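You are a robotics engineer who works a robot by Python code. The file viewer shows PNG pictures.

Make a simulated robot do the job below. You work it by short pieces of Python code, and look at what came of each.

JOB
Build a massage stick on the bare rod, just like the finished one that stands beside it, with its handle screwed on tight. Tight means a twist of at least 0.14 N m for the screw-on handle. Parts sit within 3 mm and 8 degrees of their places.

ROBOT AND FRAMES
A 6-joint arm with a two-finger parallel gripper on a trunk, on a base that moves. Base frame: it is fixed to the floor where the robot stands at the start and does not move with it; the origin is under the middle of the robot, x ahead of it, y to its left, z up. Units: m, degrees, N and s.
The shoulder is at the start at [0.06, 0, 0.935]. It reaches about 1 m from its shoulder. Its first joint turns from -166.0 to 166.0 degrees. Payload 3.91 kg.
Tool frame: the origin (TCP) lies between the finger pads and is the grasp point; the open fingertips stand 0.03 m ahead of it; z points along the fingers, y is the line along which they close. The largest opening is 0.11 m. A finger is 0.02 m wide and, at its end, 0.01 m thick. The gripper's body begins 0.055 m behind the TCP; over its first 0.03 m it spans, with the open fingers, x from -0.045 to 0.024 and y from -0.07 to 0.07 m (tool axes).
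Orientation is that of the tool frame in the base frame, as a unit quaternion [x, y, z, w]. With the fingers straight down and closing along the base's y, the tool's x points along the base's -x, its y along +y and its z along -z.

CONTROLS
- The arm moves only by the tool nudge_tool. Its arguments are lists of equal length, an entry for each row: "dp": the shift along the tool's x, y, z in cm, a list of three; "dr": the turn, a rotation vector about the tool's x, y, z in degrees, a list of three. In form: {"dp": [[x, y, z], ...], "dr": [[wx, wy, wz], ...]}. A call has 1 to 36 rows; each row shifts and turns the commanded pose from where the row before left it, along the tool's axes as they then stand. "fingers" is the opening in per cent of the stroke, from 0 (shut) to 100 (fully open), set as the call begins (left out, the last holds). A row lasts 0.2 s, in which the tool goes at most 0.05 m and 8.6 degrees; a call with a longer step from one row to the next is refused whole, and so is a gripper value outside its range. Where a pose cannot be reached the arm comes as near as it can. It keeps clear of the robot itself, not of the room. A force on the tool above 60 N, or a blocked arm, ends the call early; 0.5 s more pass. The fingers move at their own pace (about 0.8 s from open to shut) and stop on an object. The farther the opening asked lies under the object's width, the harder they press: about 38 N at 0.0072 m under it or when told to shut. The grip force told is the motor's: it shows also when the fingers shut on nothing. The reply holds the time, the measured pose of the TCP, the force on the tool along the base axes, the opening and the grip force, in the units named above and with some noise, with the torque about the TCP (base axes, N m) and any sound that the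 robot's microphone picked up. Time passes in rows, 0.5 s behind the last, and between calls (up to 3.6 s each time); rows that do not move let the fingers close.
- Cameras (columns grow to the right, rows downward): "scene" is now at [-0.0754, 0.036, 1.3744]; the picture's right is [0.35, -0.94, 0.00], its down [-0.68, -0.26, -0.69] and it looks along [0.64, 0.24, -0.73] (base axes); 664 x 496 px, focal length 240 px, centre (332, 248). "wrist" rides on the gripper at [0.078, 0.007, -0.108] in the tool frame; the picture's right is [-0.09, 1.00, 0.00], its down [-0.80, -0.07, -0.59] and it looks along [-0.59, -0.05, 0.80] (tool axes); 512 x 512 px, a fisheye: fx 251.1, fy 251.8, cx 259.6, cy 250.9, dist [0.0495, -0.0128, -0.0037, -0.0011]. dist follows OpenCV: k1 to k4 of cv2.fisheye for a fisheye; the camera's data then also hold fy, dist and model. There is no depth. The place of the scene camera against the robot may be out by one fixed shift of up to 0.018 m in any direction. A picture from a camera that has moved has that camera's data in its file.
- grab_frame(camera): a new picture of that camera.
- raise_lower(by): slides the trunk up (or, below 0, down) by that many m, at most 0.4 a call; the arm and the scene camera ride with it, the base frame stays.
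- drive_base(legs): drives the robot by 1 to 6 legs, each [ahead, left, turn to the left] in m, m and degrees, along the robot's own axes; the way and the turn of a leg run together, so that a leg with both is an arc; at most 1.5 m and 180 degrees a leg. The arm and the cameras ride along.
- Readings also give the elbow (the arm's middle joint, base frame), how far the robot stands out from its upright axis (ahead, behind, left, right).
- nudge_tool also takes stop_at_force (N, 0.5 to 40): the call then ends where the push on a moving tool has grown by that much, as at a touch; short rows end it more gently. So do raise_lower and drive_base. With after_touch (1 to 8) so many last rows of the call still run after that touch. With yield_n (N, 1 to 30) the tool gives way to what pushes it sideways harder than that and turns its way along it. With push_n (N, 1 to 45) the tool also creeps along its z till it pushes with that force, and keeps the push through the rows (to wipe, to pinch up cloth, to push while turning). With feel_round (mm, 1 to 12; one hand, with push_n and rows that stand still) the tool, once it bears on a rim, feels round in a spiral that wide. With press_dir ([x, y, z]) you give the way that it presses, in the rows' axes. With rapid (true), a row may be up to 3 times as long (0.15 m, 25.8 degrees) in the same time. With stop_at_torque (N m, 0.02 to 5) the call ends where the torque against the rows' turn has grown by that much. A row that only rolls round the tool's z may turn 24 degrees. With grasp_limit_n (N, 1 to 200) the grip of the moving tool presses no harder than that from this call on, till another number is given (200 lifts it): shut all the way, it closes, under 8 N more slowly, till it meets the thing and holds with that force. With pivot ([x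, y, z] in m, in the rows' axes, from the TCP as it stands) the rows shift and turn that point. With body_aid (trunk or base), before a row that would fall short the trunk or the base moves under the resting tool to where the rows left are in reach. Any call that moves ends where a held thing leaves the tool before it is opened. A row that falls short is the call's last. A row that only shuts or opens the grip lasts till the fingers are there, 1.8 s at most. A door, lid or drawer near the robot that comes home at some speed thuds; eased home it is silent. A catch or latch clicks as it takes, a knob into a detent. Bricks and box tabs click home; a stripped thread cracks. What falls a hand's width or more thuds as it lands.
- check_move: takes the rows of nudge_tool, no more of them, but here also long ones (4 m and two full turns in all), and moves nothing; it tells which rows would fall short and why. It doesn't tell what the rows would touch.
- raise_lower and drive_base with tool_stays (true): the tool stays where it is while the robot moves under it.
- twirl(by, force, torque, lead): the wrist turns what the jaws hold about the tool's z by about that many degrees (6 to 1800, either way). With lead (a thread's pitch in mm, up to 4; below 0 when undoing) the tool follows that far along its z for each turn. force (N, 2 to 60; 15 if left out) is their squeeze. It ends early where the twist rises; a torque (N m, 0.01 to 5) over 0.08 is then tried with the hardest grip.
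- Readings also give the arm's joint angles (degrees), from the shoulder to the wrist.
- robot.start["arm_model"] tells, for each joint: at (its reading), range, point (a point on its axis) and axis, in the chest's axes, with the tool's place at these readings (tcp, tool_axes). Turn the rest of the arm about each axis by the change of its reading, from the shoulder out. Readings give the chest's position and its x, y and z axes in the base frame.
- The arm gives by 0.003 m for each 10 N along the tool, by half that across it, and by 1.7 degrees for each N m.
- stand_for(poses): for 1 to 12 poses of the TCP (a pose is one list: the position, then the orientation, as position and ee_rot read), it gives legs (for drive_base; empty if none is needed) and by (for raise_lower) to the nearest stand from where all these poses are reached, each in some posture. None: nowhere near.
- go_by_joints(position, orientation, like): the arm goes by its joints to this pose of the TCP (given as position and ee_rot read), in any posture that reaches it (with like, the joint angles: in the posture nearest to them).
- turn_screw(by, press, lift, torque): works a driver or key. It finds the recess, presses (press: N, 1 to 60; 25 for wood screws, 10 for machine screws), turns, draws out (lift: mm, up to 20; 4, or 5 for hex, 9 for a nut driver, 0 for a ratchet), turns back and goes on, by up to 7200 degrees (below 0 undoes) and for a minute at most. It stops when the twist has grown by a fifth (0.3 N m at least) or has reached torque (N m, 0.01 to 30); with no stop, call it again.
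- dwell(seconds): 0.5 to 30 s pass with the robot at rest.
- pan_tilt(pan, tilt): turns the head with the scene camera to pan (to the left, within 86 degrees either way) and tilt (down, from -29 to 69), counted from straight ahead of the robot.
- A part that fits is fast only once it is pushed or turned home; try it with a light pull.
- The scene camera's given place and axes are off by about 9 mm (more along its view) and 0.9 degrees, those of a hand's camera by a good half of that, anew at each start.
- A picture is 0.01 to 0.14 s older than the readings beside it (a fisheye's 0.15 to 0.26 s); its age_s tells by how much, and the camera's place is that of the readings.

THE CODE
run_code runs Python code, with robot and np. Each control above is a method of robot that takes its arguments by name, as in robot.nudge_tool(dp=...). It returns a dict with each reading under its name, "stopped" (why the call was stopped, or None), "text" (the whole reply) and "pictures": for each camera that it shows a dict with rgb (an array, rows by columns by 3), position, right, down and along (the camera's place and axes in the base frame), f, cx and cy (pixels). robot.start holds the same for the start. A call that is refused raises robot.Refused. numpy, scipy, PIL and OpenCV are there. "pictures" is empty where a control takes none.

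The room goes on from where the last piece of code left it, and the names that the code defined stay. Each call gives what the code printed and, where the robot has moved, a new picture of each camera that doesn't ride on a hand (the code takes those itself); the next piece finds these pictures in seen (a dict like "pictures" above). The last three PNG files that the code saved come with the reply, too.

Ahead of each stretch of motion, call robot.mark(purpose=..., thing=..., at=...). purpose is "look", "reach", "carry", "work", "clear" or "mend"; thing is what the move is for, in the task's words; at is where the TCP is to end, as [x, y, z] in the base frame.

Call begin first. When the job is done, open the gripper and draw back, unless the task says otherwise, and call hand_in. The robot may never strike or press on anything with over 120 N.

Request:
begin()

```text
The code runs in /workdir/runs/start0.
time_s: 0.0
position: [0.3576, 0.0325, 1.1746]
ee_rot: [-0.001, 1.0, 0.0, 0.001]
ft_force: [-0.1, -1.0, -0.2]
moment: [0.0, -0.01, 0.0]
finger_gap: 0.1101
grip_force: 0.0
joint angles: [-18.9, -2.9, 0.0, 82.2, 0.0, 100.7, 18.9]
elbow: [-0.0059, -0.0227, 1.3619]
trunk travel left (down, up): [-0.35, 0.19]
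robot x, y, heading: [-0.0019, -0.0013, 0.1]
stands out: [0.403, 0.28, 0.28, 0.28]
chest position: [-0.0001, 0.0004, 0.9345]
chest axes: [[1.0, 0.0, 0.0], [0.0, 1.0, -0.0001], [0.0, 0.0001, 1.0]]
head pan, tilt: [20.8, 46.6]
at 0 s; pictures: scene
```

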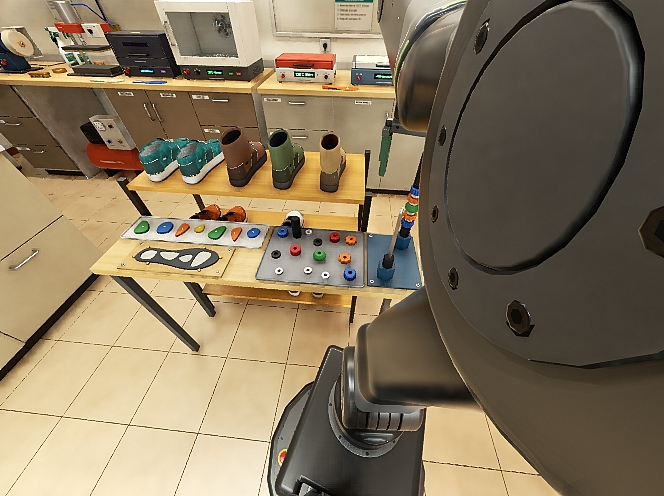

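```python
import numpy as np, cv2
from PIL import Image
print({k:(v if k!='pictures' else None) for k,v in robot.start.items()})
def save(p,name,crop=None,s=1):
    im=Image.fromarray(np.asarray(p['rgb']).astype(np.uint8))
    if crop: im=im.crop(crop)
    if s!=1: im=im.resize((int(im.width*s),int(im.height*s)),Image.LANCZOS)
    im.save(name)
r=robot.grab_frame(camera='scene'); S0=r['pictures']['scene']
print({k:v for k,v in S0.items() if k!='rgb'})
r=robot.grab_frame(camera='wrist'); W0=r['pictures']['wrist']
print({k:v for k,v in W0.items() if k!='rgb'})
save(S0,'s0.png',(240,160,440,310),5)
save(W0,'w0.png',None,2)
```

```text
{'stopped': None, 'text': 'time_s: 0.0\nposition: [0.3576, 0.0325, 1.1746]\nee_rot: [-0.001, 1.0, 0.0, 0.001]\nft_force: [-0.1, -1.0, -0.2]\nmoment: [0.0, -0.01, 0.0]\nfinger_gap: 0.1101\ngrip_force: 0.0\njoint angles: [-18.9, -2.9, 0.0, 82.2, 0.0, 100.7, 18.9]\nelbow: [-0.0059, -0.0227, 1.3619]\ntrunk travel left (down, up): [-0.35, 0.19]\nrobot x, y, heading: [-0.0019, -0.0013, 0.1]\nstands out: [0.403, 0.28, 0.28, 0.28]\nchest position: [-0.0001, 0.0004, 0.9345]\nchest axes: [[1.0, 0.0, 0.0], [0.0, 1.0, -0.0001], [0.0, 0.0001, 1.0]]\nhead pan, tilt: [20.8, 46.6]', 'time_s': 0.0, 'position': [0.3576, 0.0325, 1.1746], 'ee_rot': [-0.001, 1.0, 0.0, 0.001], 'ft_force': [-0.1, -1.0, -0.2], 'moment': [0.0, -0.01, 0.0], 'finger_gap': 0.1101, 'grip_force': 0.0, 'joint angles': [-18.9, -2.9, 0.0, 82.2, 0.0, 100.7, 18.9], 'elbow': [-0.0059, -0.0227, 1.3619], 'trunk travel left (down, up)': [-0.35, 0.19], 'robot x, y, heading': [-0.0019, -0.0013, 0.1], 'stands out': [0.403, 0.28, 0.28, 0.28], 'chest position': [-0.0001, 0.0004, 0.9345], 'chest axes': [[1.0, 0.0, 0.0], [0.0, 1.0, -0.0001], [0.0, 0.0001, 1.0]], 'head pan, tilt': [20.8, 46.6], 'pictures':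 None, 'arm_model': {'at': [-18.87, -2.9, 0.0, 82.22, 0.0, 100.68, 18.87], 'range': [[-164.0, 164.0], [-84.0, 118.0], [0.0, 0.0], [2.0, 152.0], [-164.0, 164.0], [-115.0, 115.0], [-172.0, 172.0]], 'point': [[0.06, -0.0001, -0.1799], [0.06, -0.0001, 0.0001], [0.0539, -0.0022, 0.129], [-0.0078, -0.0233, 0.427], [0.1081, 0.0163, 0.3993], [0.3568, 0.0325, 0.4446], [0.3568, 0.0325, 0.3746]], 'axis': [[0.0, 0.0001, -1.0], [-0.3234, 0.9463, 0.0001], [0.0, 0.0, 0.0], [-0.3234, 0.9463, 0.0001], [0.9299, 0.3178, 0.1854], [-0.3234, 0.9463, 0.0], [0.0, 0.0, -1.0]], 'slides': [False, False, False, False, False, False, False], 'tcp': [0.3568, 0.0325, 0.2396], 'tool_axes': [[-1.0, 0.0, 0.0], [0.0, 1.0, 0.0], [0.0, 0.0, -1.0]]}}
{'position': array([-0.0754,  0.036 ,  1.3744]), 'right': array([ 3.543e-01, -9.351e-01,  1.000e-04]), 'down': array([-0.679 , -0.2573, -0.6876]), 'along': array([ 0.643 ,  0.2436, -0.7261]), 'f': 240.5, 'cx': 332.0, 'cy': 248.0, 'age_s': 0.02}
{'position': array([0.2775, 0.0398, 1.2821]), 'right': array([8.740e-02, 9.961e-01, 2.000e-04]), 'down': array([ 0.7999, -0.0703,  0.5959]), 'along': array([ 0.5937, -0.052 , -0.803 ]), 'f': 251.1, 'cx': 259.6, 'cy': 250.9, 'fy': 251.8, 'dist': array([ 0.0495, -0.0128, -0.0037, -0.0011]), 'model': 'fisheye', 'age_s': 0.249}
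at 0 s; pictures: s0.png, w0.png
```

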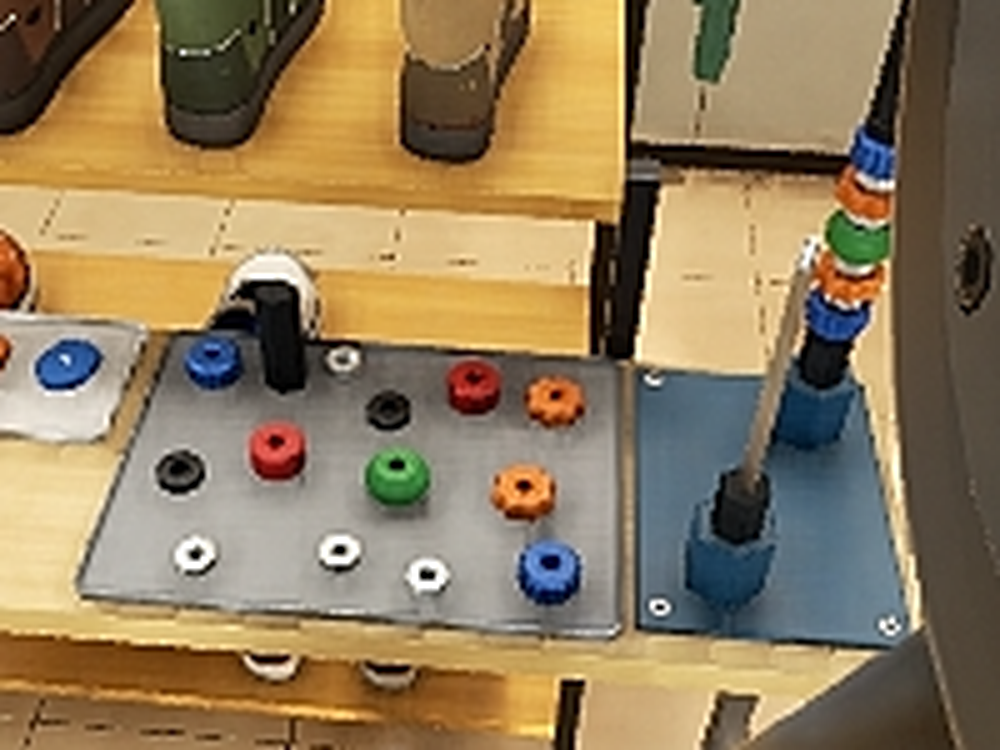

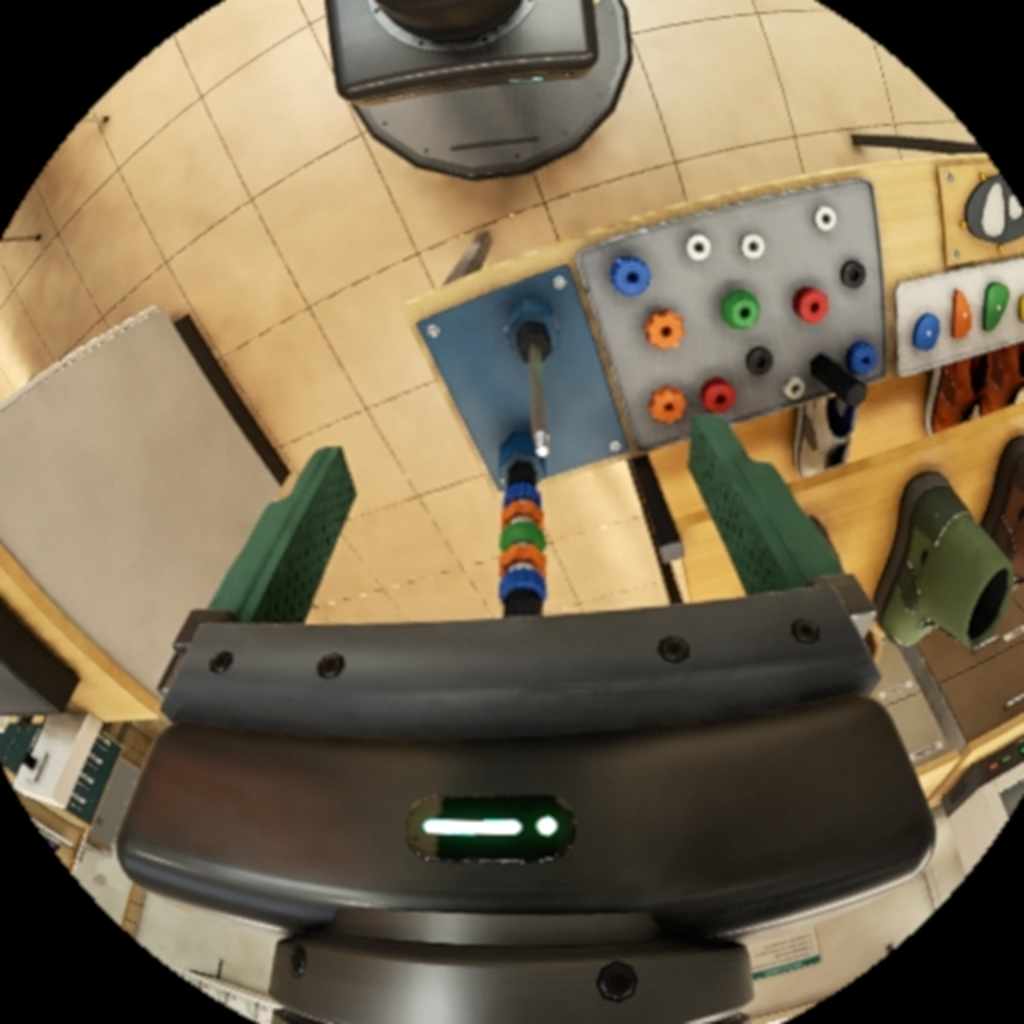

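```python
def avg(cam,n=8):
    ps=[robot.grab_frame(camera=cam)['pictures'][cam] for i in range(n)]
    p=dict(ps[-1]); p['rgb']=np.mean([q['rgb'].astype(float) for q in ps],0)
    for k in ['position','right','down','along']:
        p[k]=np.mean([q[k] for q in ps],0)
    return p
def camR(p):
    R=np.array([p['right'],p['down'],p['along']]).T
    u,s,vt=np.linalg.svd(R); return u@vt
def ray(p,u,v):
    if p.get('model')=='fisheye':
        K=np.array([[p['f'],0,p['cx']],[0,p['fy'],p['cy']],[0,0,1]])
        x=(u-p['cx'])/p['f']; y=(v-p['cy'])/p['fy']; td=np.hypot(x,y); k=p['dist']; t=td
        for i in range(20):
            t=td/(1+k[0]*t**2+k[1]*t**4+k[2]*t**6+k[3]*t**8)
        d=np.array([np.sin(t)*x/max(td,1e-9),np.sin(t)*y/max(td,1e-9),np.cos(t)])
    else:
        d=np.array([(u-p['cx'])/p['f'],(v-p['cy'])/p['f'],1.]); d/=np.linalg.norm(d)
    return camR(p)@d
def proj(p,X):
    X=np.asarray(X,float); c=(X-p['position'])@camR(p)
    if p.get('model')=='fisheye':
        r=np.hypot(c[...,0],c[...,1]); t=np.arctan2(r,c[...,2]); k=p['dist']
        td=t*(1+k[0]*t**2+k[1]*t**4+k[2]*t**6+k[3]*t**8)
        return np.stack([p['cx']+p['f']*td*c[...,0]/r,p['cy']+p['fy']*td*c[...,1]/r],-1)
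    return np.stack([p['cx']+p['f']*c[...,0]/c[...,2],p['cy']+p['f']*c[...,1]/c[...,2]],-1)
def tri(obs):
    A=np.zeros((3,3));b=np.zeros(3)
    for p,(u,v) in obs:
        d=ray(p,u,v);M=np.eye(3)-np.outer(d,d);A+=M;b+=M@p['position']
    X=np.linalg.solve(A,b)
    return X,[np.round(proj(p,X)-np.array(uv),1) for p,uv in obs]
def onz(p,u,v,z):
    d=ray(p,u,v); return p['position']+d*(z-p['position'][2])/d[2]
S0=avg('scene');W0=avg('wrist')
save(S0,'s0.png',(370,150,440,300),7)
save(W0,'w0.png',(220,130,320,320),6)
save(W0,'w1.png',(280,80,460,240),6)
```

```text
at 0 s; pictures: s0.png, w0.png, w1.png
```

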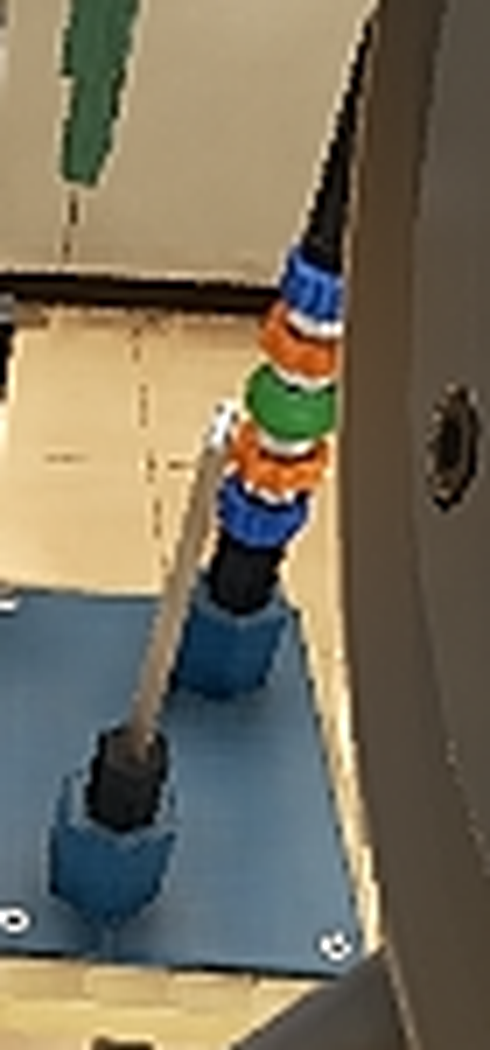

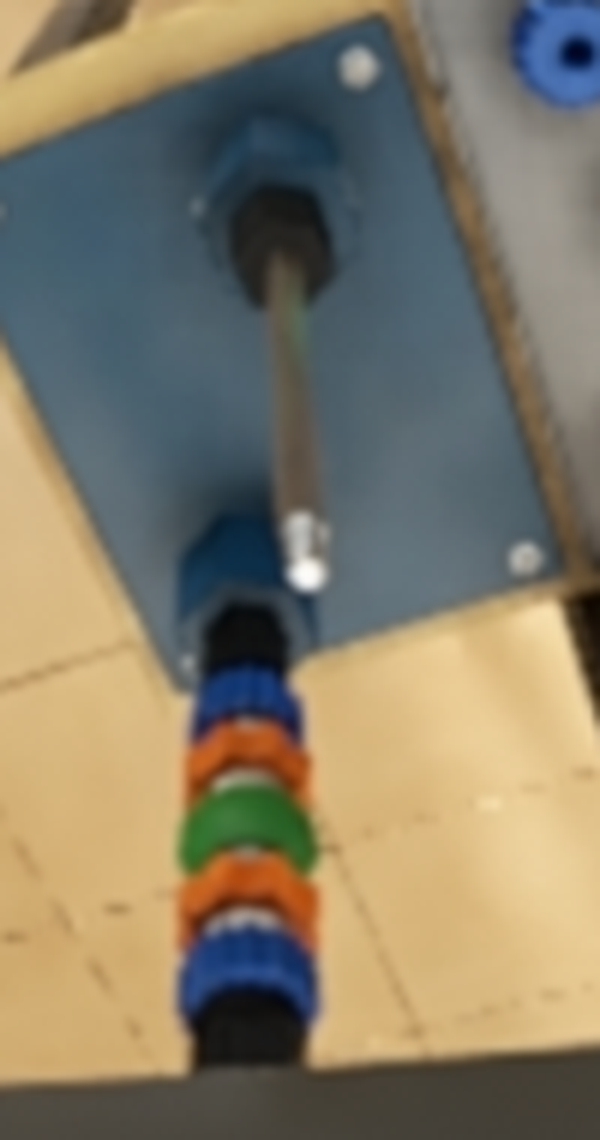

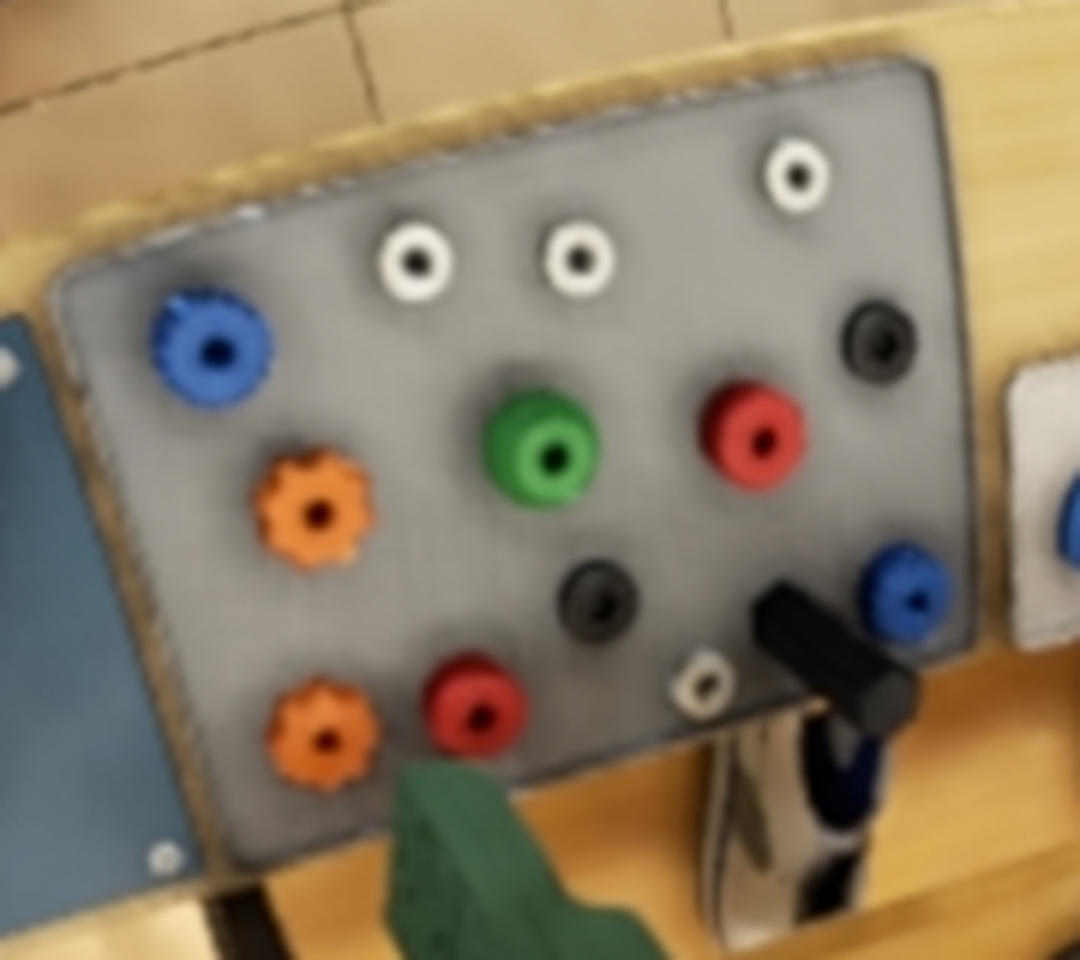

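```python
def sc(u,v): return (240+u/5-0.5,160+v/5-0.5)   # from first 5x crop
def w1(u,v): return (280+u/6-0.5,80+v/6-0.5)
def w0(u,v): return (220+u/6-0.5,130+v/6-0.5)
def s7(u,v): return (370+u/7-0.5,150+v/7-0.5)
pts={'blueA':(sc(551,563),w1(217,352)),'orA':(sc(523,486),w1(318,513)),'orB':(sc(555,396),w1(326,740)),
'redA':(sc(476,378),w1(481,717)),'green':(sc(397,465),w1(554,458)),'redB':(sc(277,442),w1(763,441)),
'blueB':(sc(212,353),w1(917,600)),'wA':(sc(428,575),w1(416,262)),'wB':(sc(340,550),w1(579,259)),'wC':(sc(196,554),w1(797,176)),
'wD':(sc(343,358),w1(705,686)),'kA':(sc(388,408),w1(601,603)),'kB':(sc(180,469),w1(882,343)),'htop':(sc(274,290),w1(885,702)),
'rodtop':(s7(226,408),w0(307,572)),'scr1':(sc(659,607),w0(358,68)),'scr2':(sc(654,378),w0(526,558))}
T={}
for k,(a,b) in pts.items():
    X,e=tri([(S0,a),(W0,b)]);T[k]=X;print(k,np.round(X,4),e)
```

```text
blueA [0.3865 0.148  0.7628] [array([0.7, 0.3]), array([1.2, 0. ])]
orA [0.4494 0.1879 0.7541] [array([0.7, 0.4]), array([1.2, 0.1])]
orB [0.5442 0.1958 0.7514] [array([0.4, 0.3]), array([0.8, 0.1])]
redA [0.5315 0.2548 0.7621] [array([0.1, 0.1]), array([0.2, 0.1])]
green [0.4249 0.2719 0.7685] [array([0.4, 0.3]), array([0.7, 0.2])]
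redB [0.4164 0.3593 0.7671] [array([0.2, 0.2]), array([0.5, 0.2])]
blueB [0.4783 0.4442 0.7707] [array([0.2, 0.2]), array([0.3, 0.1])]
wA [0.3572 0.2216 0.7518] [array([0.6, 0.4]), array([1. , 0.1])]
wB [0.354  0.2826 0.7541] [array([0.5, 0.4]), array([0.9, 0.2])]
wC [0.3166 0.3687 0.756 ] [array([0.3, 0.3]), array([0.6, 0.2])]
wD [0.5252 0.3599 0.7524] [array([0.3, 0.2]), array([0.5, 0.2])]
kA [0.4889 0.3068 0.7511] [array([0.3, 0.3]), array([0.7, 0.2])]
kB [0.3768 0.4148 0.7579] [array([0.3, 0.3]), array([0.6, 0.2])]
htop [0.4955 0.3932 0.8314] [array([0.3, 0.4]), array([0.7, 0.3])]
rodtop [0.4407 0.0424 1.0075] [array([1.1, 0.2]), array([ 2.2, -0.2])]
scr1 [0.3924 0.075  0.7433] [array([1.1, 0.4]), array([ 1.8, -0.1])]
scr2 [0.5998 0.1334 0.7415] [array([0.5, 0.2]), array([0.8, 0. ])]
at 0 s; pictures: none, as the robot has not moved
```

```python
from scipy.spatial.transform import Rotation as Ro, Slerp
def ori(th,psi):
    th=np.radians(th);psi=np.radians(psi)
    h=np.array([np.cos(psi),np.sin(psi),0]);ez=np.array([0,0,1.])
    z=np.sin(th)*h-np.cos(th)*ez;y=np.array([-np.sin(psi),np.cos(psi),0]);x=np.cross(y,z)
    return np.array([x,y,z]).T
def rows_from(poses,p0,R0):
    dp=[];dr=[]
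    for p,R in poses:
        dp.append((R0.T@(p-p0)*100).tolist()); dr.append(np.degrees(Ro.from_matrix(R0.T@R).as_rotvec()).tolist()); p0,R0=p,R
    return dp,dr
r=robot.grab_frame(camera='wrist'); print(r.keys()); print(r['text'])
CP=np.array([0.3572,0.0325,1.1744]);CR=ori(0,0)
for psi in (-45,-30,-60):
    R=ori(45,psi)
    seq=[np.array([0.37,0.16,0.90]),np.array([0.3865,0.148,0.77]),np.array([0.38,0.12,1.06]),np.array([0.44,0.04,1.05]),np.array([0.44,0.04,0.85]),np.array([0.44,0.04,1.05]),np.array([0.357,0.22,0.77]),np.array([0.3166,0.3687,0.77]),np.array([0.425,0.272,0.77])]
    dp,dr=rows_from([(p,R) for p in seq],CP,CR)
    print(psi,robot.check_move(dp=dp,dr=dr)['text'])
save(S0,'s0.png',(360,0,480,190),5)
save(W0,'w0.png',(80,190,460,350),3)
```

```text
dict_keys(['stopped', 'text', 'taken', 'pictures'])
taken
-45 every row is in reach
-30 would fall short: row 2 (row 2: joint 6 at its end (1 is at the shoulder); short by 0.012 m and 0.0 degrees; another posture of the arm reaches the last pose; with body_aid the robot looks for a place from which the rows are in reach)
-60 every row is in reach
at 0 s; pictures: scene, s0.png, w0.png
```

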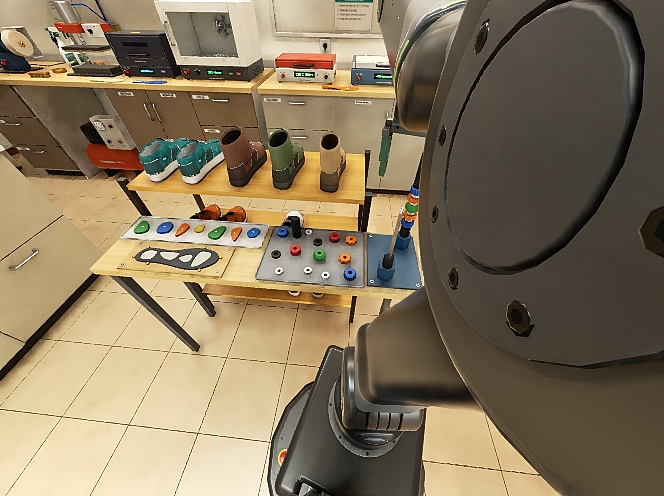

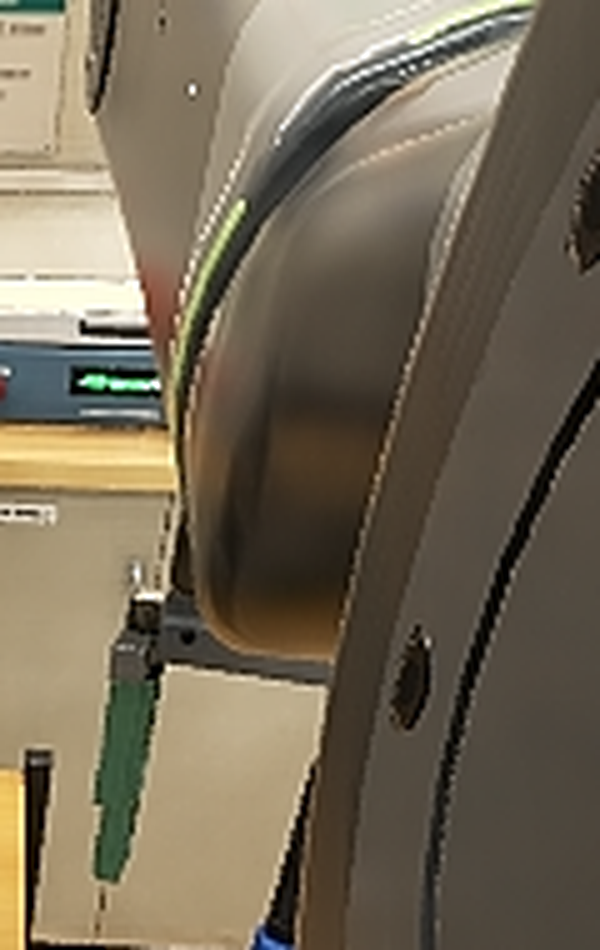

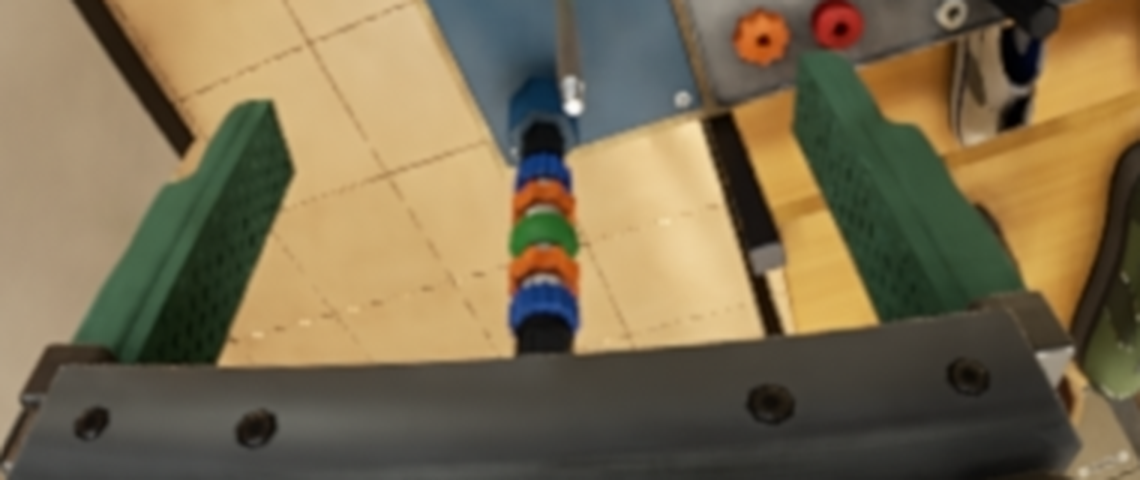

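```python
from scipy.optimize import least_squares
AM=robot.start['arm_model']; chest=np.array([0,0,0.9345])
def fk(q,all=False):
    Rm=np.eye(3);t=np.zeros(3);P=[]
    for i in range(7):
        a=np.array(AM['axis'][i]);c=np.array(AM['point'][i]);P.append(Rm@c+t+chest)
        if np.linalg.norm(a)<.5: continue
        Ri=Ro.from_rotvec(a/np.linalg.norm(a)*np.radians(q[i]-AM['at'][i])).as_matrix()
        t=t+Rm@(c-Ri@c);Rm=Rm@Ri
    p=Rm@np.array(AM['tcp'])+t+chest;R=Rm@np.array(AM['tool_axes']).T
    return (p,R,P) if all else (p,R)
def ik(p,R,q0):
    def f(q):
        a,b=fk(q);return np.r_[(a-p)*100,Ro.from_matrix(R.T@b).as_rotvec()*10,q[2]]
    s=least_squares(f,q0);return s.x
for psi in (-45,-55,-65):
    q=np.array(AM['at']);R=ori(45,psi);print(psi)
    for p in seq:
        q=ik(p,R,q);print('  ',p,np.round(q),np.round(fk(q,True)[2][3],2))
def overlay(p,pts,name,crop,s,col=(255,0,255)):
    im=Image.fromarray(np.asarray(p['rgb']).astype(np.uint8)).crop(crop);im=np.array(im.resize((int(im.width*s),int(im.height*s)),Image.BICUBIC))
    for X in pts:
        u,v=proj(p,X);cv2.circle(im,(int(round((u+.5-crop[0])*s-.5)),int(round((v+.5-crop[1])*s-.5))),2,col,-1)
    Image.fromarray(im).save(name)
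fp=[CP+CR@np.array([x,y,z]) for x in(-.01,.01) for y in(-.065,-.055,.055,.065) for z in (0.03,0.015,0,-0.02)]
overlay(W0,fp,'w0.png',(80,190,460,350),3)
```

```text
-45
   [0.37 0.16 0.9 ] [-58.  25.  -0. 122. -53.  60. 142.] [0.13 0.11 1.35]
   [0.3865 0.148  0.77  ] [-51.  46.  -0. 126. -77.  46. 169.] [0.23 0.21 1.27]
   [0.38 0.12 1.06] [-54.   5.   0. 111. -46.  78. 115.] [ 0.05 -0.01  1.37]
   [0.44 0.04 1.05] [-35.   6.   0. 113. -51.  63. 105.] [ 0.05 -0.    1.37]
   [0.44 0.04 0.85] [-28.  31.   0. 130. -87.  43. 152.] [0.22 0.08 1.33]
   [0.44 0.04 1.05] [-35.   6.   0. 113. -51.  63. 105.] [ 0.05 -0.    1.37]
   [0.357 0.22  0.77 ] [-64.  47.  -0. 119. -60.  51. 163.] [0.18 0.25 1.26]
   [0.3166 0.3687 0.77  ] [-78.  54.  -0.  96. -41.  65. 152.] [0.13 0.31 1.23]
   [0.425 0.272 0.77 ] [-59.  51.  -0. 104. -57.  55. 151.] [0.21 0.26 1.24]
-55
   [0.37 0.16 0.9 ] [-58.  27.  -0. 118. -46.  65. 144.] [0.14 0.13 1.34]
   [0.3865 0.148  0.77  ] [-52.  47.  -0. 122. -62.  50. 165.] [0.23 0.22 1.27]
   [0.38 0.12 1.06] [-53.   8.   0. 108. -42.  84. 121.] [0.07 0.01 1.37]
   [0.44 0.04 1.05] [-36.   9.  -0. 109. -49.  71. 111.] [0.07 0.01 1.37]
   [0.44 0.04 0.85] [-32.  33.  -0. 125. -72.  48. 150.] [0.22 0.1  1.32]
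   [0.44 0.04 1.05] [-36.   9.  -0. 109. -49.  71. 111.] [0.07 0.01 1.37]
   [0.357 0.22  0.77 ] [-64.  48.   0. 114. -49.  55. 161.] [0.19 0.26 1.26]
   [0.3166 0.3687 0.77  ] [-76.  55.  -0.  91. -34.  71. 154.] [0.14 0.32 1.22]
   [0.425 0.272 0.77 ] [-59.  53.  -0.  99. -47.  61. 151.] [0.22 0.27 1.23]
-65
   [0.37 0.16 0.9 ] [-57.  29.   0. 113. -39.  71. 147.] [0.15 0.14 1.33]
   [0.3865 0.148  0.77  ] [-53.  48.  -0. 116. -51.  54. 163.] [0.23 0.23 1.26]
   [0.38 0.12 1.06] [-52.  11.  -0. 104. -39.  90. 126.] [0.08 0.03 1.37]
   [0.44 0.04 1.05] [-36.  12.   0. 105. -45.  78. 117.] [0.09 0.02 1.37]
   [0.44 0.04 0.85] [-33.  34.   0. 120. -61.  53. 148.] [0.23 0.11 1.32]
   [0.44 0.04 1.05] [-36.  12.  -0. 105. -45.  78. 117.] [0.09 0.02 1.37]
   [0.357 0.22  0.77 ] [-63.  49.  -0. 109. -40.  60. 160.] [0.19 0.26 1.25]
   [0.3166 0.3687 0.77  ] [-75.  57.  -0.  86. -28.  76. 156.] [0.15 0.32 1.21]
   [0.425 0.272 0.77 ] [-59.  54.   0.  94. -40.  67. 152.] [0.23 0.27 1.23]
at 0 s; pictures: w0.png
```

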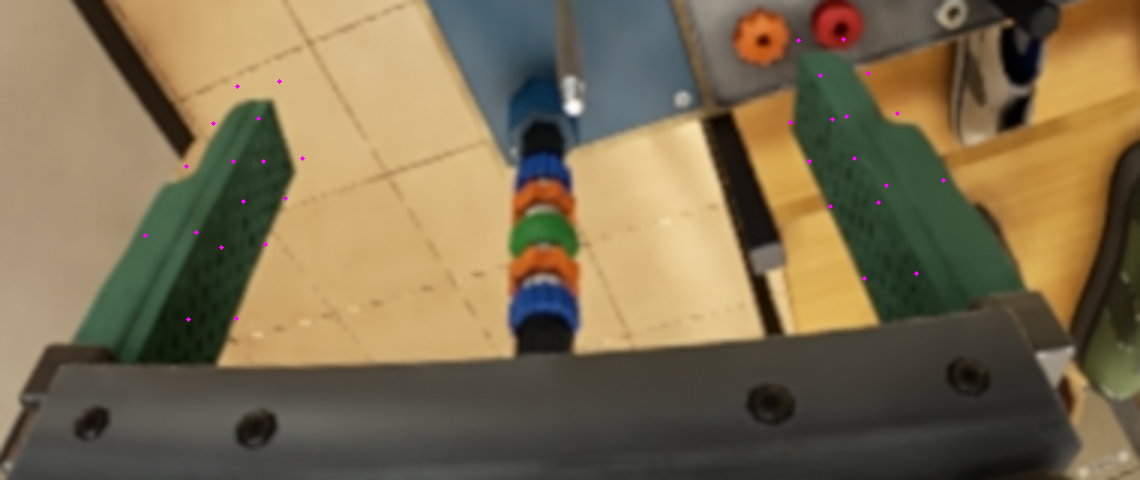

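```python
OBST={'rod':(0.44,0.042,0.74,1.012,0.006),'sock':(0.44,0.042,0.74,0.84,0.03),'model':(0.56,0.07,0.74,1.12,0.03),'handle':(0.4955,0.3932,0.74,0.835,0.016)}
def handpts(gap):
    P=[]
    for s in(-1,1):
        for x in(-.01,0,.01):
            for z in np.linspace(-.055,.03,12):
                for t in (0,0.01 if z>0.008 else 0.02): P.append([x,s*(gap/2+t),z])
    for x in np.linspace(-.045,.027,7):
        for y in np.linspace(-.075,.075,13):
            for z in np.linspace(-.135,-.055,7): P.append([x,y,z])
    for a in np.linspace(0,6.28,16):
        for z in np.linspace(-.26,-.135,8): P.append([.055*np.cos(a),.055*np.sin(a),z])
    for x in(.055,.08,.105):
        for y in(-.02,.007,.034):
            for z in(-.1,-.125,-.15): P.append([x,y,z])
    return np.array(P)
def clearance(poses,gap,obst=None):
    H=handpts(gap);out={}
    for k,(x,y,z0,z1,r) in (obst or OBST).items():
        m=9
        for p,R in poses:
            Q=p+H@R.T;dr=np.maximum(np.hypot(Q[:,0]-x,Q[:,1]-y)-r,0);dz=np.maximum(np.maximum(Q[:,2]-z1,z0-Q[:,2]),0)
            m=min(m,np.hypot(dr,dz).min())
        out[k]=round(m,3)
    return out
def plan(wps,vmax=0.035,wmax=7.0,blend=0.03,p0=None,R0=None):
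    # polyline through waypoints with rounded corners, eased at both ends
    P=[CP if p0 is None else p0]+[np.array(w[0],float) for w in wps];Rs=[CR if R0 is None else R0]+[w[1] for w in wps]
    cost=[max(np.linalg.norm(P[i+1]-P[i])/vmax,np.degrees(Ro.from_matrix(Rs[i].T@Rs[i+1]).magnitude())/wmax,1e-3) for i in range(len(wps))]
    s=np.r_[0,np.cumsum(cost)];L=s[-1];sl=Slerp(s,Ro.from_matrix(np.array(Rs)));P=np.array(P)
    n=max(2,int(np.ceil(L+min(2.5,1+L))));ta=min(2.5,n/2)
    tt=np.linspace(0,n,n*50+1);v=np.minimum(1,np.minimum(tt,n-tt)/ta);c=np.r_[0,np.cumsum((v[1:]+v[:-1])/2)];c=c/c[-1]*L
    out=[]
    for u in c[50::50]:
        w=min(blend/vmax,u,L-u);us=np.linspace(u-w,u+w,9)
        p=np.array([np.interp(us,s,P[:,k]).mean() for k in range(3)])
        out.append((p,sl(min(u,L)).as_matrix()))
    return out
LOG=[]
def meas(r): return np.array(r['position']),Ro.from_quat(r['ee_rot']).as_matrix()
def run(poses,quiet=False,**kw):
    global CP,CR,LAST
    dp,dr=rows_from(poses,CP,CR)
    r=robot.nudge_tool(dp=dp,dr=dr,**kw);LAST=r;LOG.append(r)
    p,R=meas(r);CP,CR=poses[-1]
    if not quiet: print('t',r['time_s'],'pos',p,'err mm',np.round((p-CP)*1000,1),'rot err',np.round(np.degrees(Ro.from_matrix(R@CR.T).as_rotvec()),2),'F',r['ft_force'],'M',r['moment'],'gap',r['finger_gap'],r['grip_force'],'stopped',r['stopped'])
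    if r['stopped'] or 'sound' in r['text'].lower() or 'short' in r['text'].lower(): print(r['text'])
    return r
RB=ori(45,-55)
Rmid=Slerp([0,1],Ro.from_matrix(np.array([CR,RB])))(0.5).as_matrix()
path=plan([([0.362,0.155,1.0],Rmid)])
print(len(path),clearance(path,0.11))
dp,dr=rows_from(path,CP,CR);print(robot.check_move(dp=dp,dr=dr)['text'])
```

```text
9 {'rod': np.float64(0.08), 'sock': np.float64(0.158), 'model': np.float64(0.14), 'handle': np.float64(0.233)}
every row is in reach
at 0 s; pictures: scene
```

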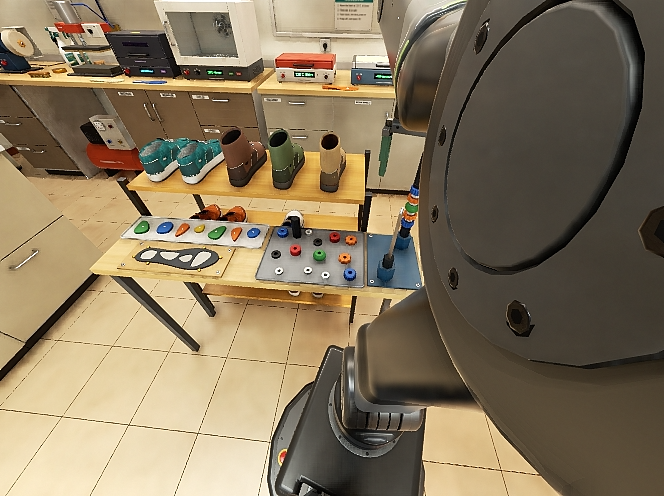

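```python
robot.mark(purpose='reach',thing='first blue roller',at=[0.3865,0.148,0.775])
r=run(path,fingers=58)
V={}
V['0']=dict(W0,tp=np.array([0.3572,0.0325,1.1744]),tR=ori(0,0),gap=0.11)
def snap(name,n=6):
    p=avg('wrist',n);p['cp']=CP.copy();p['cR']=CR.copy();p['gap']=LAST['finger_gap'];p['mp'],p['mR']=meas(LAST);V[name]=p;return p
p=snap('1');print({k:v for k,v in p.items() if k!='rgb'})
save(p,'w0.png',None,2)
print(r['text'])
```

```text
t 2.4 pos [0.3616 0.1559 0.9997] err mm [-0.4  0.9 -0.3] rot err [-0.2   0.06  0.27] F [0.1, 0.0, 0.1] M [0.03, 0.0, 0.01] gap 0.0638 0.0 stopped None
{'position': array([0.2657, 0.2199, 1.0692]), 'right': array([ 0.5261,  0.8476, -0.0685]), 'down': array([ 0.4645, -0.219 ,  0.8581]), 'along': array([ 0.7123, -0.4833, -0.5089]), 'f': 251.1, 'cx': 259.6, 'cy': 250.9, 'fy': 251.8, 'dist': array([ 0.0495, -0.0128, -0.0037, -0.0011]), 'model': 'fisheye', 'age_s': 0.238, 'cp': array([0.362, 0.155, 1.   ]), 'cR': array([[-0.83665207,  0.45956591,  0.29801422],
       [ 0.39363427,  0.88281791, -0.25629008],
       [-0.38087448, -0.09711701, -0.91951233]]), 'gap': 0.0638, 'mp': array([0.3616, 0.1559, 0.9997]), 'mR': array([[-0.83886573,  0.45537016,  0.29823198],
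       [ 0.38840714,  0.88458564, -0.25816302],
       [-0.38137146, -0.10072868, -0.91891759]])}
time_s: 2.4
position: [0.3616, 0.1559, 0.9997]
ee_rot: [0.221, 0.954, -0.094, 0.178]
ft_force: [0.1, 0.0, 0.1]
moment: [0.03, 0.0, 0.01]
finger_gap: 0.0638
grip_force: 0.0
joint angles: [-51.5, 6.6, 0.0, 109.8, -25.3, 66.8, 88.3]
elbow: [0.0598, 0.001, 1.369]
joints allow a turn about the tool's z of: [80.0, -260.0]
trunk travel left (down, up): [-0.35, 0.19]
robot x, y, heading: [-0.0019, -0.0013, 0.1]
stands out: [0.397, 0.28, 0.292, 0.28]
chest position: [-0.0001, 0.0007, 0.9345]
chest axes: [[1.0, 0.0, 0.0], [0.0, 1.0, -0.0005], [0.0, 0.0005, 1.0]]
head pan, tilt: [20.8, 46.6]
at 2 s; pictures: scene, w0.png
```

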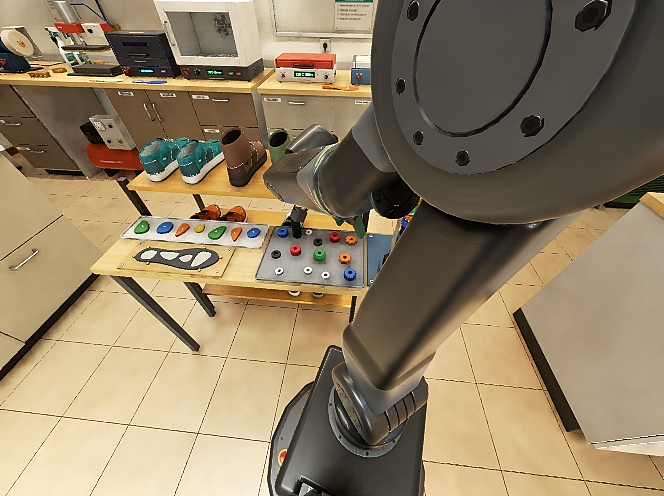

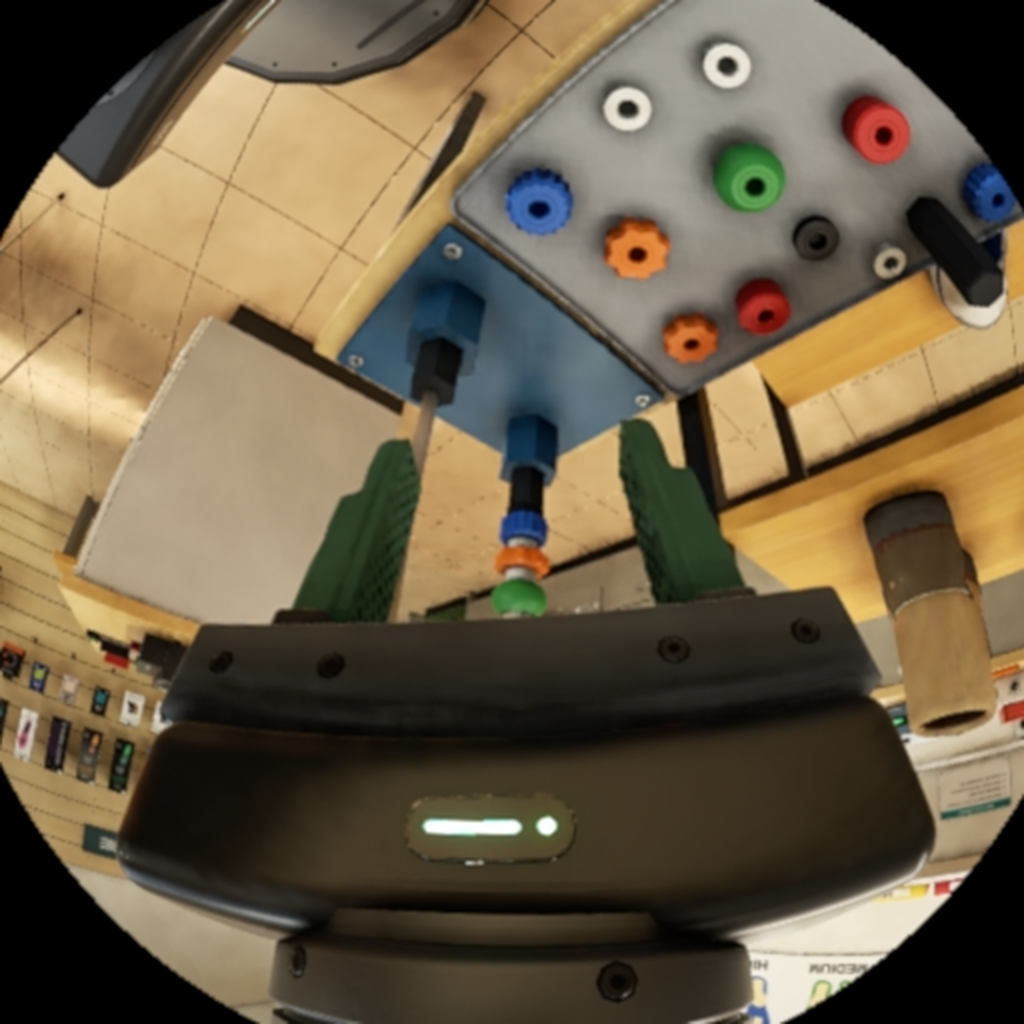

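```python
p=V['1']
save(p,'a.png',(160,100,340,320),5)
save(p,'b.png',(240,0,512,200),4)
```

```text
at 2 s; pictures: a.png, b.png
```

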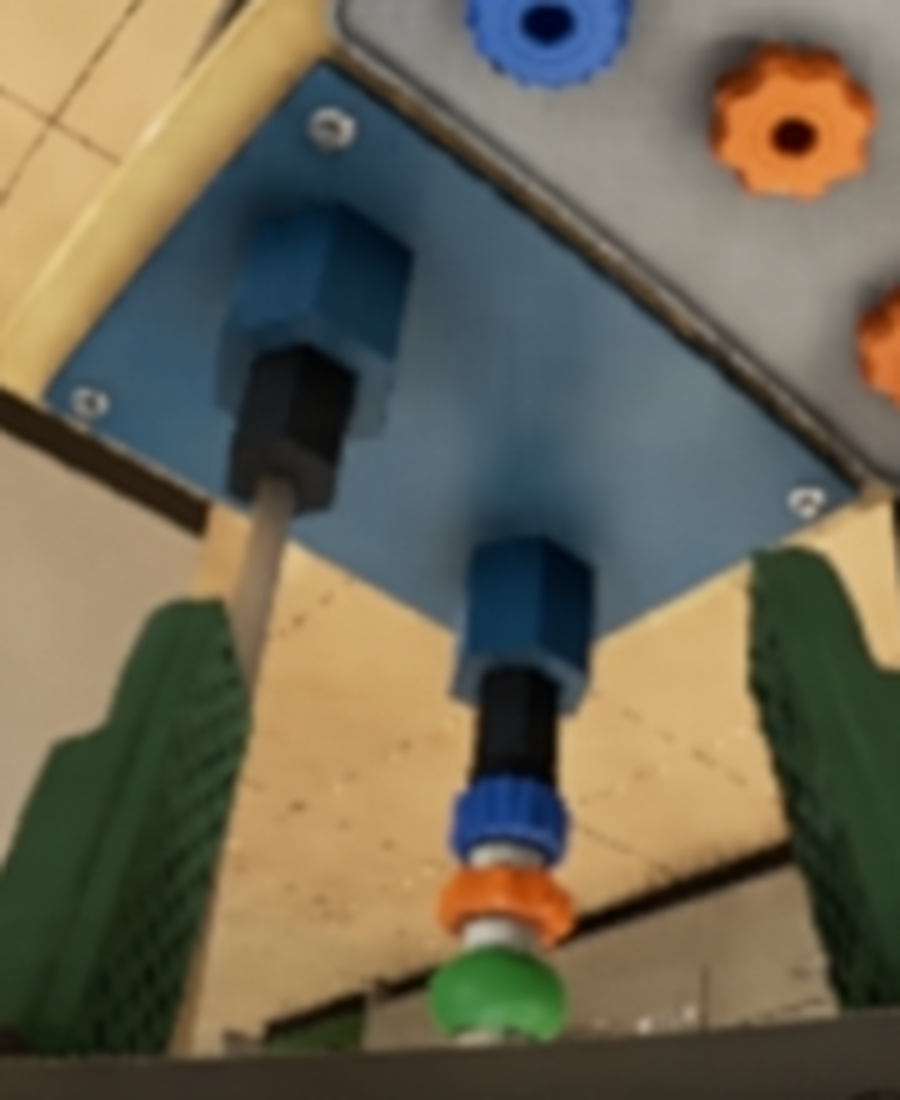

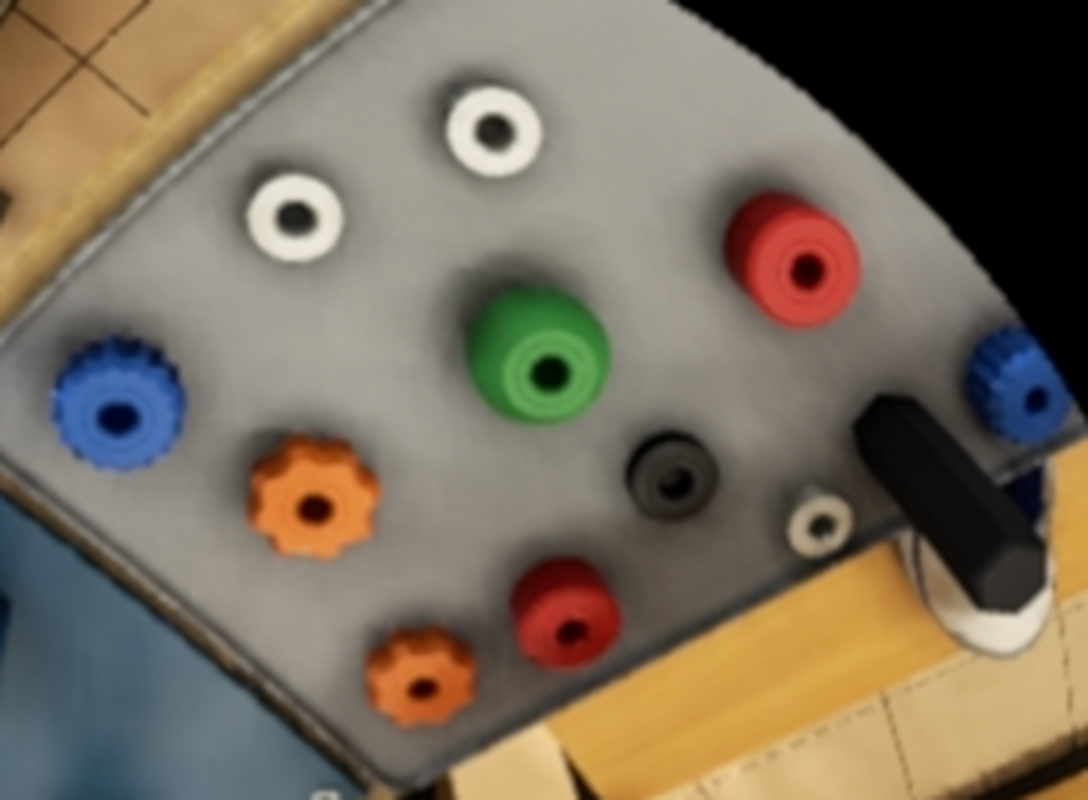

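```python
GB=np.array([0.01,0,0.03])  # lower fingertip corner in the tool frame
hB=np.array([np.cos(np.radians(-55)),np.sin(np.radians(-55)),0])
c=np.array([0.3865,0.148,0.815])-0.02*hB
path=plan([(c-RB@GB,RB)])
print(len(path),clearance(path,0.064),path[-1][0])
dp,dr=rows_from(path,CP,CR);t=robot.check_move(dp=dp,dr=dr)['text'];print(t)
if 'every row' in t:
    r=run(path);p=snap('2');save(p,'w0.png',None,2);print(r['joint angles'])
```

```text
8 {'rod': np.float64(0.097), 'sock': np.float64(0.092), 'model': np.float64(0.148), 'handle': np.float64(0.148)} [0.36691688 0.1759676  0.84328427]
every row is in reach
t 4.4 pos [0.3669 0.1786 0.843 ] err mm [-0.   2.6 -0.3] rot err [ 0.21 -0.03  0.04] F [-0.2, -0.5, -0.3] M [0.02, 0.0, -0.01] gap 0.0638 0.1 stopped None
[-59.6, 35.9, 0.0, 118.2, -48.4, 59.4, 152.7]
at 4 s; pictures: scene, w0.png
```

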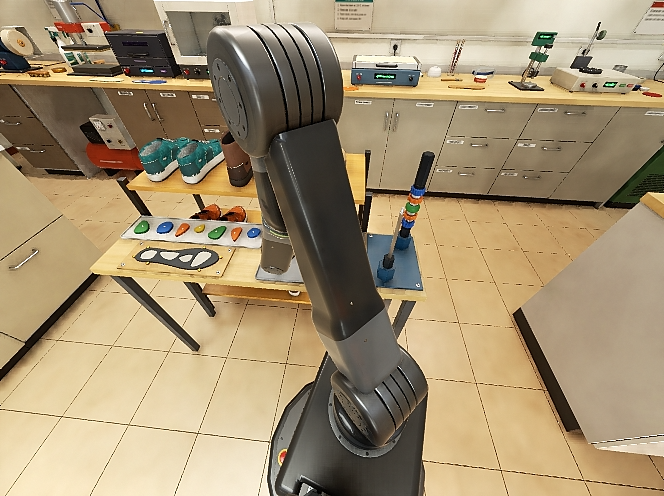

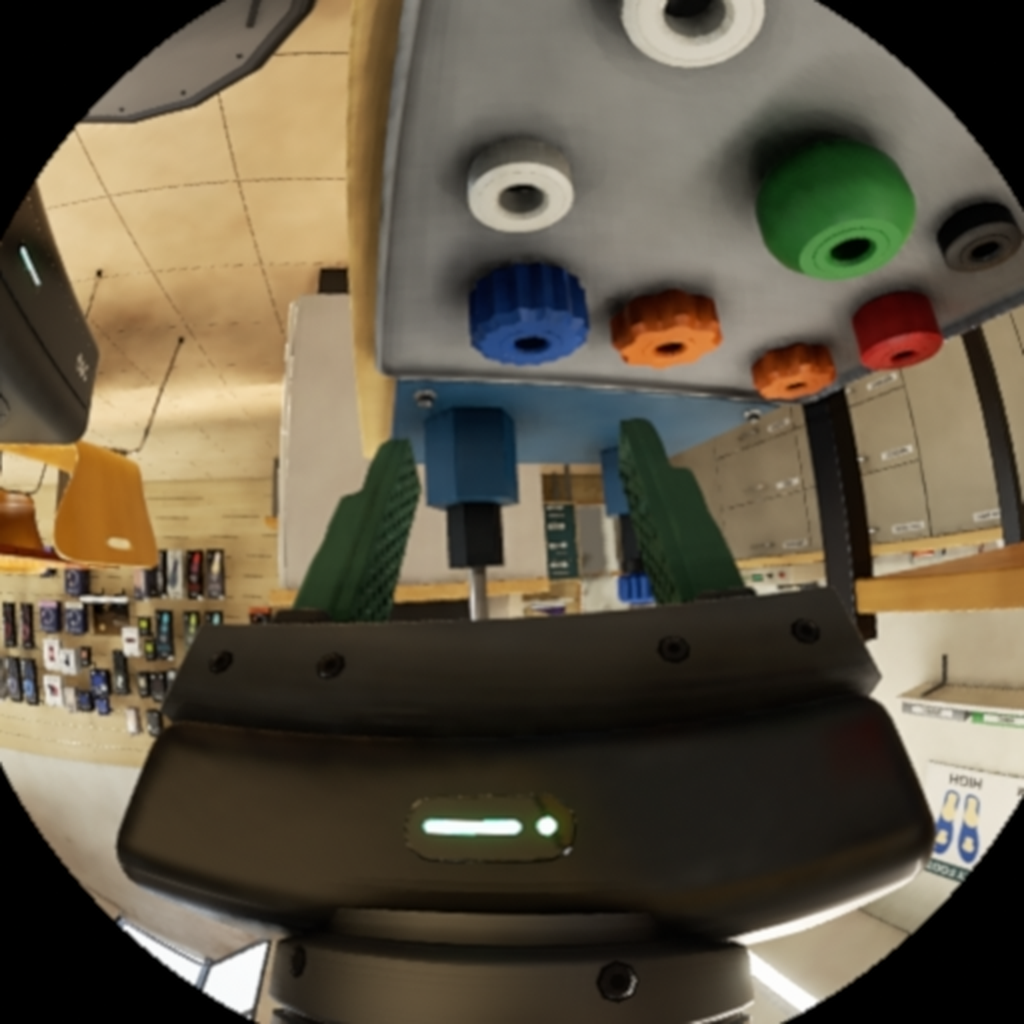

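```python
S2=avg('scene');save(S2,'a.png',(370,140,450,300),7)
p=V['2'];print(p['position'],p['cp'],p['mp'])
save(p,'b.png',(190,0,512,220),4)
save(p,'c.png',(170,170,400,320),5)
for k,p in V.items():
    if 'mp' in p: print(k,p['mR'].T@(p['position']-p['mp']),np.round(p['mR'].T@camR(p),4))
```

```text
[0.2967 0.2886 0.8644] [0.36691688 0.1759676  0.84328427] [0.3669 0.1786 0.843 ]
1 [ 0.07879996  0.00594284 -0.10898765] [[-0.086  -0.8019 -0.5912]
 [ 0.9963 -0.0686 -0.0519]
 [ 0.001  -0.5934  0.8049]]
2 [ 0.07734766  0.00574353 -0.10709973] [[-8.880e-02 -7.993e-01 -5.943e-01]
 [ 9.960e-01 -7.090e-02 -5.360e-02]
 [ 7.000e-04 -5.967e-01  8.025e-01]]
at 4 s; pictures: a.png, b.png, c.png
```

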